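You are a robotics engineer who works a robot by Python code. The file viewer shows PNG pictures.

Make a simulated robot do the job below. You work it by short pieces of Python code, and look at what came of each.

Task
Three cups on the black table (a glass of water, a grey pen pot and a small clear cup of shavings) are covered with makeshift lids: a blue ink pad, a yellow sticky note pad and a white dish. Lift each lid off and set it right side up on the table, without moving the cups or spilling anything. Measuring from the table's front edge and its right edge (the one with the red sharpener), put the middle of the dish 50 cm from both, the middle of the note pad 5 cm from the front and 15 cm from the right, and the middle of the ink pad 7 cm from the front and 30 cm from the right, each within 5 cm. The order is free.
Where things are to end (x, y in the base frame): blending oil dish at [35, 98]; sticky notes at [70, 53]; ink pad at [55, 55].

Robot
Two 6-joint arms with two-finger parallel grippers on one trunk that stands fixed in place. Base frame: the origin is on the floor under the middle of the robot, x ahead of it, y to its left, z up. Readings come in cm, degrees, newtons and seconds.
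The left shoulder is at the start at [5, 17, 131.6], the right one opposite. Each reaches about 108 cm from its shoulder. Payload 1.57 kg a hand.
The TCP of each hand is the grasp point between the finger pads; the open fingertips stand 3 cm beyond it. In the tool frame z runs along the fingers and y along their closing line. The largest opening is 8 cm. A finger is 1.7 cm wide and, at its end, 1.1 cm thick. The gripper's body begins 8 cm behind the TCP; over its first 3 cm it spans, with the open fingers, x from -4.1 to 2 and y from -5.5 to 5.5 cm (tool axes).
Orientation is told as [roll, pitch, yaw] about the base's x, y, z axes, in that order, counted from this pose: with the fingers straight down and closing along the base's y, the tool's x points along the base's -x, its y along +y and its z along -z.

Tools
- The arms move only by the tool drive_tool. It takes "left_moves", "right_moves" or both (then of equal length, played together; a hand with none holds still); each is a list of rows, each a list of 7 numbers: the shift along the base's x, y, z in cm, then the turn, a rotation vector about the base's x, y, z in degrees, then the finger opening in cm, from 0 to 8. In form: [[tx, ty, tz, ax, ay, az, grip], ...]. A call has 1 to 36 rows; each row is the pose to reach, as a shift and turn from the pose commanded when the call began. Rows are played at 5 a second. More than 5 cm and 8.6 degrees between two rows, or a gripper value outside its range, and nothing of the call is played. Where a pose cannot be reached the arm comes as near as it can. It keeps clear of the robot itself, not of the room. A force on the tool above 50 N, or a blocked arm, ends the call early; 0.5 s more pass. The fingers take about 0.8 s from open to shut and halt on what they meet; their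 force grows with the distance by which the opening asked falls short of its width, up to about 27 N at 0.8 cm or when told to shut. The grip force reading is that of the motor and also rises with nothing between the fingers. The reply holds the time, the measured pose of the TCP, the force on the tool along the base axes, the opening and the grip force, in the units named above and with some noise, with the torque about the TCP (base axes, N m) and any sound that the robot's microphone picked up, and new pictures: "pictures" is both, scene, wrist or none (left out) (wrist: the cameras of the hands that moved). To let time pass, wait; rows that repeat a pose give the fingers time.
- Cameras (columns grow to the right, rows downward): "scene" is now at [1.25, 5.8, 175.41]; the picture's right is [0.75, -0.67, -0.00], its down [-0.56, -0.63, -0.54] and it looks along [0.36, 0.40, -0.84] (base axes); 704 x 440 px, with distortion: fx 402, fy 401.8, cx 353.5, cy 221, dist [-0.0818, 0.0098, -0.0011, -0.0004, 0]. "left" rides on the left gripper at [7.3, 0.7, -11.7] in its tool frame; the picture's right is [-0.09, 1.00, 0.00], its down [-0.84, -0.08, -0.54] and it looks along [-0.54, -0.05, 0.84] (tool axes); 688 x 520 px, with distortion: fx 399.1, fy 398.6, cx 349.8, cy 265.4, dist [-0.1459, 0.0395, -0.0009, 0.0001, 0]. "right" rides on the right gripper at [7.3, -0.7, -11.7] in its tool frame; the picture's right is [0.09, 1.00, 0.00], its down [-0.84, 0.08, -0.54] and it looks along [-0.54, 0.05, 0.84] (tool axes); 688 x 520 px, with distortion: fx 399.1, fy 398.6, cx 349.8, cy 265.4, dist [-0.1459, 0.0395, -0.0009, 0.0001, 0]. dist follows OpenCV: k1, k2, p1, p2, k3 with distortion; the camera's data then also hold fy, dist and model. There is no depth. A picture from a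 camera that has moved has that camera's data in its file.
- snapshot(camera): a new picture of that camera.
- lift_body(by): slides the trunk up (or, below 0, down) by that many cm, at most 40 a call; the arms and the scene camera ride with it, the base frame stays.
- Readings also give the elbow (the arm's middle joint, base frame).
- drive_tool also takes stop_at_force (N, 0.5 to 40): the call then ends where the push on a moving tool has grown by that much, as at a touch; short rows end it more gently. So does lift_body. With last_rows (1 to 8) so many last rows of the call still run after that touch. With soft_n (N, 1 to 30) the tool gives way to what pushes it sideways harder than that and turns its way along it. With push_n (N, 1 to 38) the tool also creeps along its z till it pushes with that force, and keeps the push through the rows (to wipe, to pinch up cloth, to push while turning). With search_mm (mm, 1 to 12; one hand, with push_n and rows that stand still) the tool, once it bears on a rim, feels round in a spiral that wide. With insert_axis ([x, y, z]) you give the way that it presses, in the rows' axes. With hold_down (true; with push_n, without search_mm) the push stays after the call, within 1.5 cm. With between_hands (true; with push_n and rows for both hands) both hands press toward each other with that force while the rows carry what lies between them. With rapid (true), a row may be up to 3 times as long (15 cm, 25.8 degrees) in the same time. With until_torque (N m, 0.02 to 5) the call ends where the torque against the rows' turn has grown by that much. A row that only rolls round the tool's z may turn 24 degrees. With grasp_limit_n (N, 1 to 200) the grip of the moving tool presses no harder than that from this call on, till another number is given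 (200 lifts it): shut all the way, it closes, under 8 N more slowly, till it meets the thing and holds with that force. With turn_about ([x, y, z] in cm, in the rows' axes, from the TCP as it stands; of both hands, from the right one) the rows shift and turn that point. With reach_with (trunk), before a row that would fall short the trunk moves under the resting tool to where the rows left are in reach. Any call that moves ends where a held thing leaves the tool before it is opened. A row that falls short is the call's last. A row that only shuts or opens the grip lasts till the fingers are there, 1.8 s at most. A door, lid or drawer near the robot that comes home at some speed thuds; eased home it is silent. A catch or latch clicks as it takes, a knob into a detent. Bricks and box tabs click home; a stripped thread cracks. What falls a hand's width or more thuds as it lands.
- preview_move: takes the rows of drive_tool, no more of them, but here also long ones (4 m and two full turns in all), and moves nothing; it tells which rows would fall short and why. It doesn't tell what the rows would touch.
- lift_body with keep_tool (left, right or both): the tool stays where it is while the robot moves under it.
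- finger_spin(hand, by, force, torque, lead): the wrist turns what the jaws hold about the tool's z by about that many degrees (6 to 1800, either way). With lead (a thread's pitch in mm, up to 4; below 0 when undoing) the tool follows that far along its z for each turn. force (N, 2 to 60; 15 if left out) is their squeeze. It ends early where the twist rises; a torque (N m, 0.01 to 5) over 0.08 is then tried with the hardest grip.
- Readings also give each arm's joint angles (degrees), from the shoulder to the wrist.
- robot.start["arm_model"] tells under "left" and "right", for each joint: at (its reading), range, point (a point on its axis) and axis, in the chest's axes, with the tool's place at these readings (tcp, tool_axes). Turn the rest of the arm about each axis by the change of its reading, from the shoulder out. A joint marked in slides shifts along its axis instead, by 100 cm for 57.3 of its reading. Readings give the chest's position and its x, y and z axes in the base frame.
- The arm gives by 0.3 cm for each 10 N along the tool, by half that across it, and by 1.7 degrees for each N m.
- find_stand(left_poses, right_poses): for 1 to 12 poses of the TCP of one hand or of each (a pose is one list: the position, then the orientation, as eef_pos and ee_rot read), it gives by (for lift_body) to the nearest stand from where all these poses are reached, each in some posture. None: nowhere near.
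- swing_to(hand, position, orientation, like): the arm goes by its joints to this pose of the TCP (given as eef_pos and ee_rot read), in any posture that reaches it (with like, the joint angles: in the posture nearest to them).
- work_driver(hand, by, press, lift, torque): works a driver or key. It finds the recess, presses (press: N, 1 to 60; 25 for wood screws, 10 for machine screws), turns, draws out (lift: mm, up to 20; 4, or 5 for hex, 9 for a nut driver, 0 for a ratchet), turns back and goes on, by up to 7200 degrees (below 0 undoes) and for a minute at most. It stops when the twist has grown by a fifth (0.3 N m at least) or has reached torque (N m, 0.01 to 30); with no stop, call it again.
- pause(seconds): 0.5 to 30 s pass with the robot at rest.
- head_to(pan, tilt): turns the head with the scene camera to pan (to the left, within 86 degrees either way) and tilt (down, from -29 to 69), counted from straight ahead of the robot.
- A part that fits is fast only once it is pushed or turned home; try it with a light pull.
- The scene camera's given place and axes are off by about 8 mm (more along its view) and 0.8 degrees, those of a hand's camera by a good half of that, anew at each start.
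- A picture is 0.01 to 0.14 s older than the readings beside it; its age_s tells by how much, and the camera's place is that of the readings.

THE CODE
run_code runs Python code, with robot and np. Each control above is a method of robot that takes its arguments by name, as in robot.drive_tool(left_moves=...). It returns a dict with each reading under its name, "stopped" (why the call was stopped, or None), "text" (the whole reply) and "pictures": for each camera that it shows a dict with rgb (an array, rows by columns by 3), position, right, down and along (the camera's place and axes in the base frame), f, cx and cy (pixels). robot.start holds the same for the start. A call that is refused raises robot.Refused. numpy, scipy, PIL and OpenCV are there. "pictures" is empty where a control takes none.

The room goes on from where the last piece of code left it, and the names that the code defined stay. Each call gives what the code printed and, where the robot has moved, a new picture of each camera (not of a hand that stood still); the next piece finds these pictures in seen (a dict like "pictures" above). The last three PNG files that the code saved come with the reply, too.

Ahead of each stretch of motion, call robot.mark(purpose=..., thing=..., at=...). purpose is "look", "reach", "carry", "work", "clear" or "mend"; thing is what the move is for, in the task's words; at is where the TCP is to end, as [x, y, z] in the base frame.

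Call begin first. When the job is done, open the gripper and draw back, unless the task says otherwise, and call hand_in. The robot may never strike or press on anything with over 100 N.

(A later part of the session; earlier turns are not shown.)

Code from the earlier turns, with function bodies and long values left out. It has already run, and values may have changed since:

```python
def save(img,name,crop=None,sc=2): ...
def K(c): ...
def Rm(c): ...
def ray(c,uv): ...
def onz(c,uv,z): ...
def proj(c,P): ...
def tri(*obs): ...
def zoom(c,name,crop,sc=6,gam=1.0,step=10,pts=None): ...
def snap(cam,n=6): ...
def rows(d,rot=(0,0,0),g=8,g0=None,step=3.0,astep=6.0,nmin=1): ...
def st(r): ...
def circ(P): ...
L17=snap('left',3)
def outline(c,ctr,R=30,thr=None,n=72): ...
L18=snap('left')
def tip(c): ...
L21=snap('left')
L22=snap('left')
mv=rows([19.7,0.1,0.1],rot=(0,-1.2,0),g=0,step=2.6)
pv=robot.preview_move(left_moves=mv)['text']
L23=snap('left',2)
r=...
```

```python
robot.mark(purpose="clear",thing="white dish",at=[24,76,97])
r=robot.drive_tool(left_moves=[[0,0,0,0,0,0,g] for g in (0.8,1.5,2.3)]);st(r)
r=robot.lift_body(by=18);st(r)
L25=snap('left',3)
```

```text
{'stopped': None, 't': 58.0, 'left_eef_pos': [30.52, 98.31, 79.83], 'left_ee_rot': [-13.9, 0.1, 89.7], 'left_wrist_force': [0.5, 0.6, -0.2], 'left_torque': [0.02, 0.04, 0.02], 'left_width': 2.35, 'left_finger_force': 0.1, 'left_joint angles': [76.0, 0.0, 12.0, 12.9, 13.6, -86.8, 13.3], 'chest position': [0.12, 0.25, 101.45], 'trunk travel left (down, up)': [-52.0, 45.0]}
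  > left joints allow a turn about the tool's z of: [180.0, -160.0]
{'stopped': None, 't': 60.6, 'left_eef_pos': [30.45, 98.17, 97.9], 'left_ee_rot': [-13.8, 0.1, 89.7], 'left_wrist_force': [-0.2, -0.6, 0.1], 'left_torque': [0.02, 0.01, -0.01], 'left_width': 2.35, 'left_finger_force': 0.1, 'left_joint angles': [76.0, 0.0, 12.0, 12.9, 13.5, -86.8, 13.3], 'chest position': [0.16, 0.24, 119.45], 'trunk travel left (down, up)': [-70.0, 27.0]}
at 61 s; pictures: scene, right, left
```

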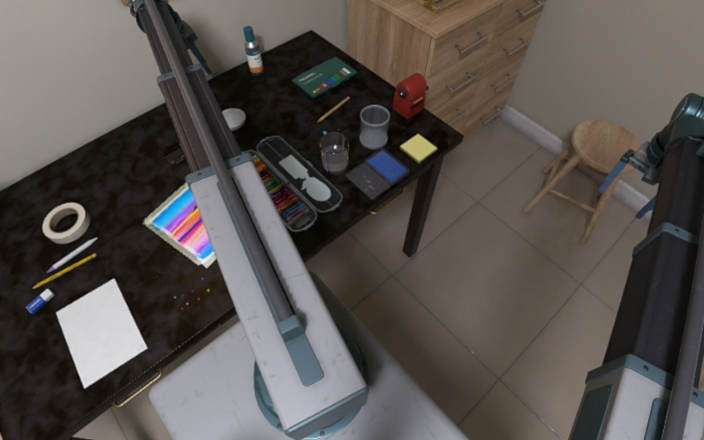

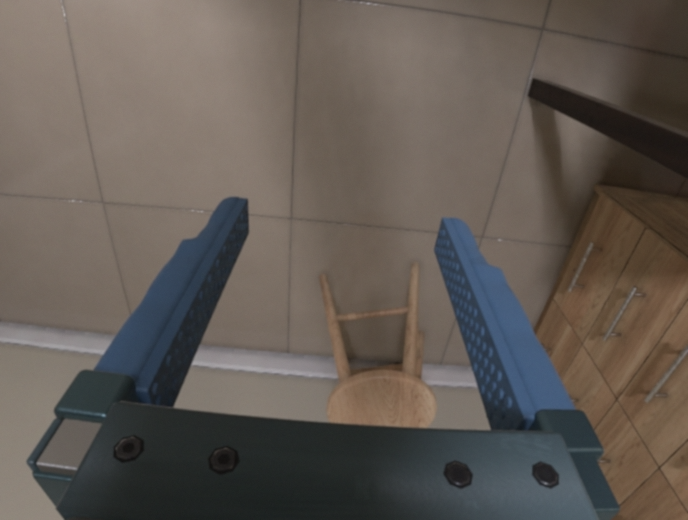

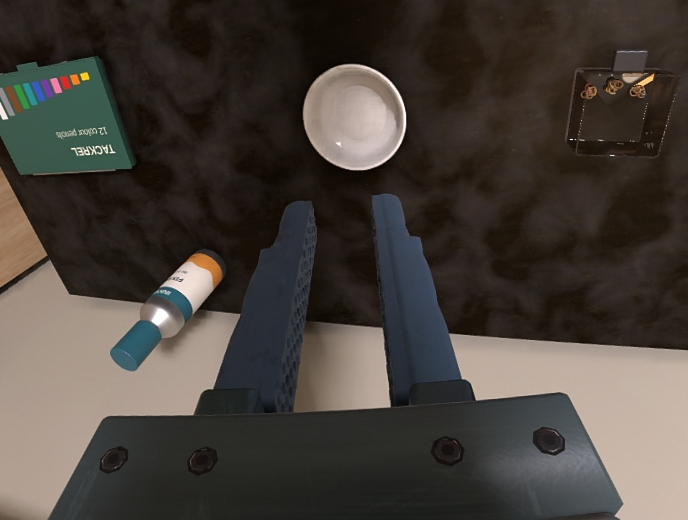

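```python
robot.mark(purpose="clear",thing="white dish",at=[16,66,97.3])
mv=rows([16-30.45,66-98.2,0],rot=(0,13.9,0),g=8,g0=2.3,step=4.6)
for m in mv: m[2]=float(22*(np.cos(np.radians(13.9))-np.cos(np.radians(13.9-m[4]))))
r=robot.drive_tool(left_moves=mv);st(r)
SF=snap('scene')
print('dish',circ([onz(L25,p,77.8) for p in outline(L25,(354,117),R=70,thr=85)]))
print('ink',np.mean([onz(L17,p,z) for p,z in [((279,59),76.3),((304,216),76.3),((494,197),75.7),((505,40),75.7)]],0))
print('notes',np.mean([onz(L17,p,75.7) for p in [(109,97),(214,80),(238,188),(143,198)]],0))
print('cup before/after',[onz(L18,p,75).round(1) for p in [(340,235),(412,228)]],[onz(L25,p,78.1).round(1) for p in [(576,68),(677,75),(660,156),(573,155)]])
zoom(SF,'a.png',(140,20,480,250),sc=4,gam=0.65,step=20)
```

```text
{'stopped': None, 't': 62.7, 'left_eef_pos': [20.5, 75.54, 97.43], 'left_ee_rot': [-4.2, -0.1, 89.8], 'left_wrist_force': [-0.5, -0.3, -0.4], 'left_torque': [-0.04, -0.04, -0.01], 'left_width': 6.53, 'left_finger_force': 0.1, 'left_joint angles': [76.8, 0.0, 5.3, 6.2, 4.1, -88.9, 12.9], 'chest position': [0.14, 0.2, 119.45], 'trunk travel left (down, up)': [-70.0, 27.0]}
  > left hand out of reach, approached as far as the arm can: row 8 (row 8: the arm can't take that pose from this posture; short by 1.0 cm and 0.0 degrees)
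  > left joints allow a turn about the tool's z of: [180.0, -160.0]
dish (array([35.2 , 97.82]), 4.24, 0.015)
ink [54.80045619 54.13387873 76.        ]
notes [70.41741863 53.16324545 75.7       ]
cup before/after [array([18.3, 94.8, 75. ]), array([12.5, 94.8, 75. ])] [array([19.1, 94.5, 78.1]), array([12.5, 95. , 78.1]), array([ 12.1, 100.6,  78.1]), array([ 18.4, 100.7,  78.1])]
at 63 s; pictures: scene, left, a.png
```

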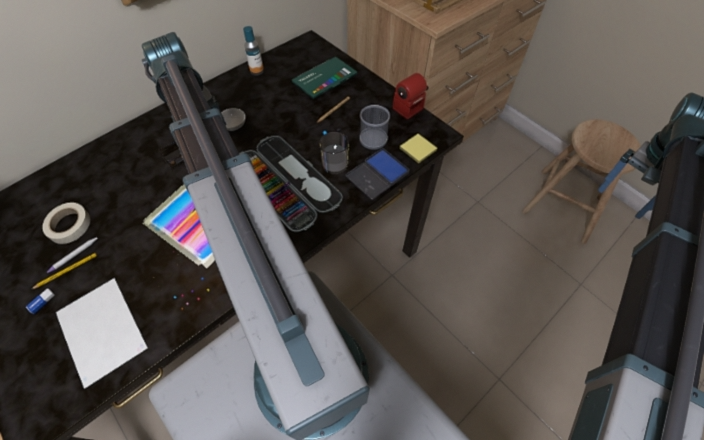

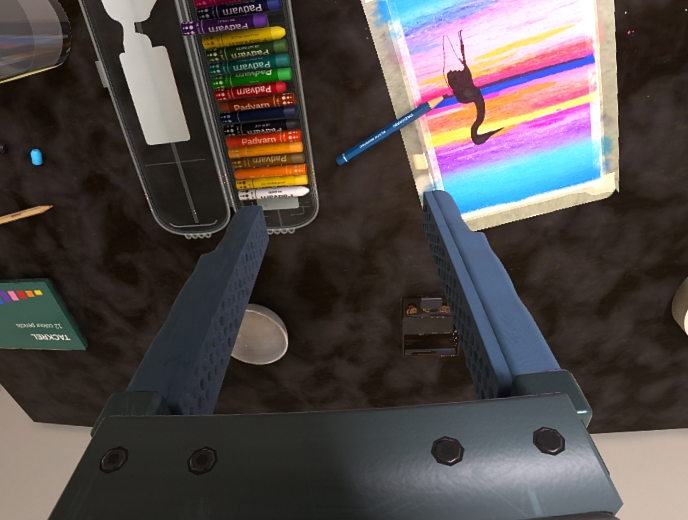

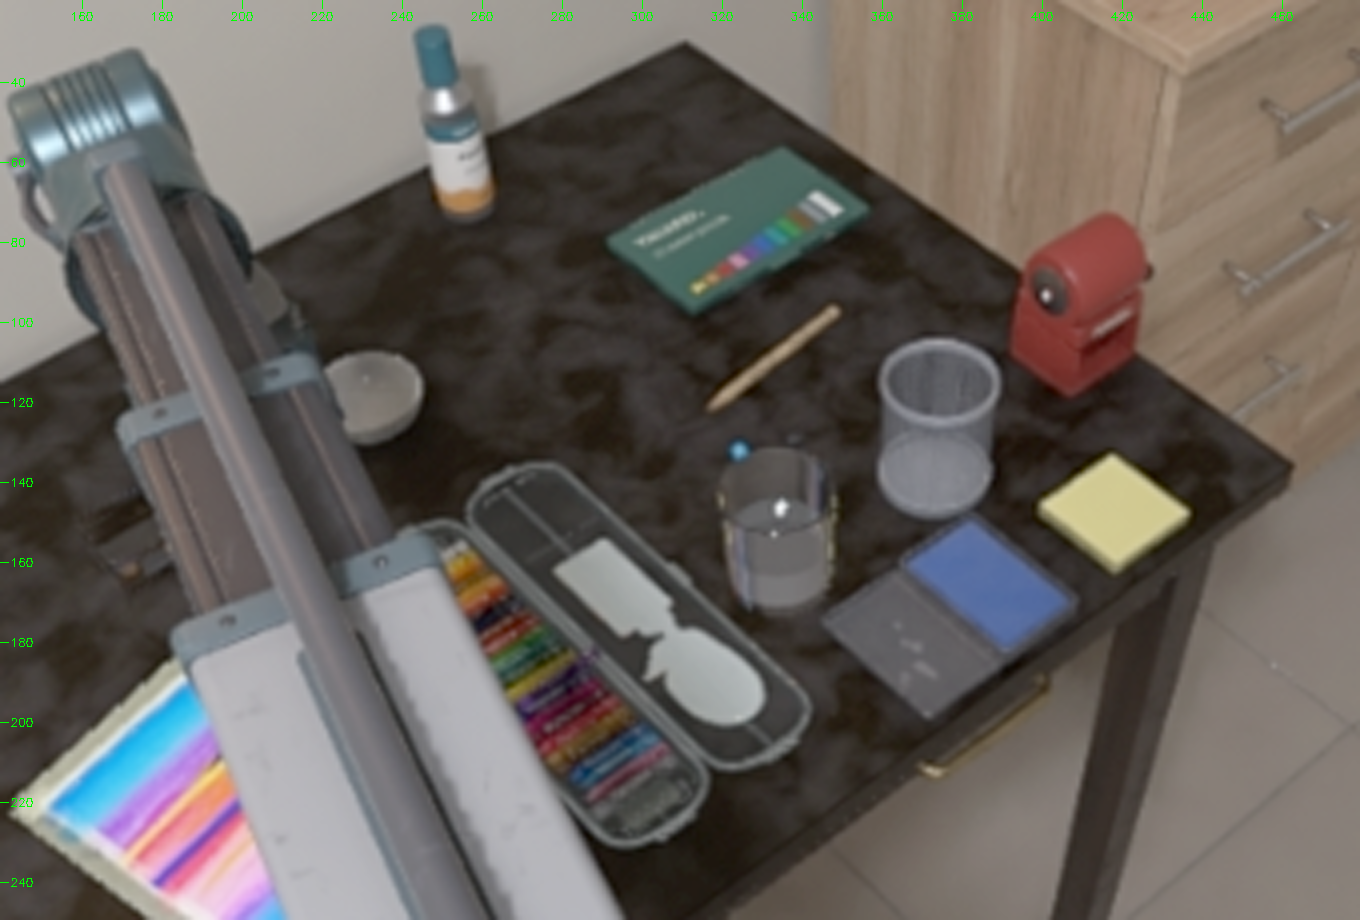

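Request:
hand_in()

```text
Handed in.
```

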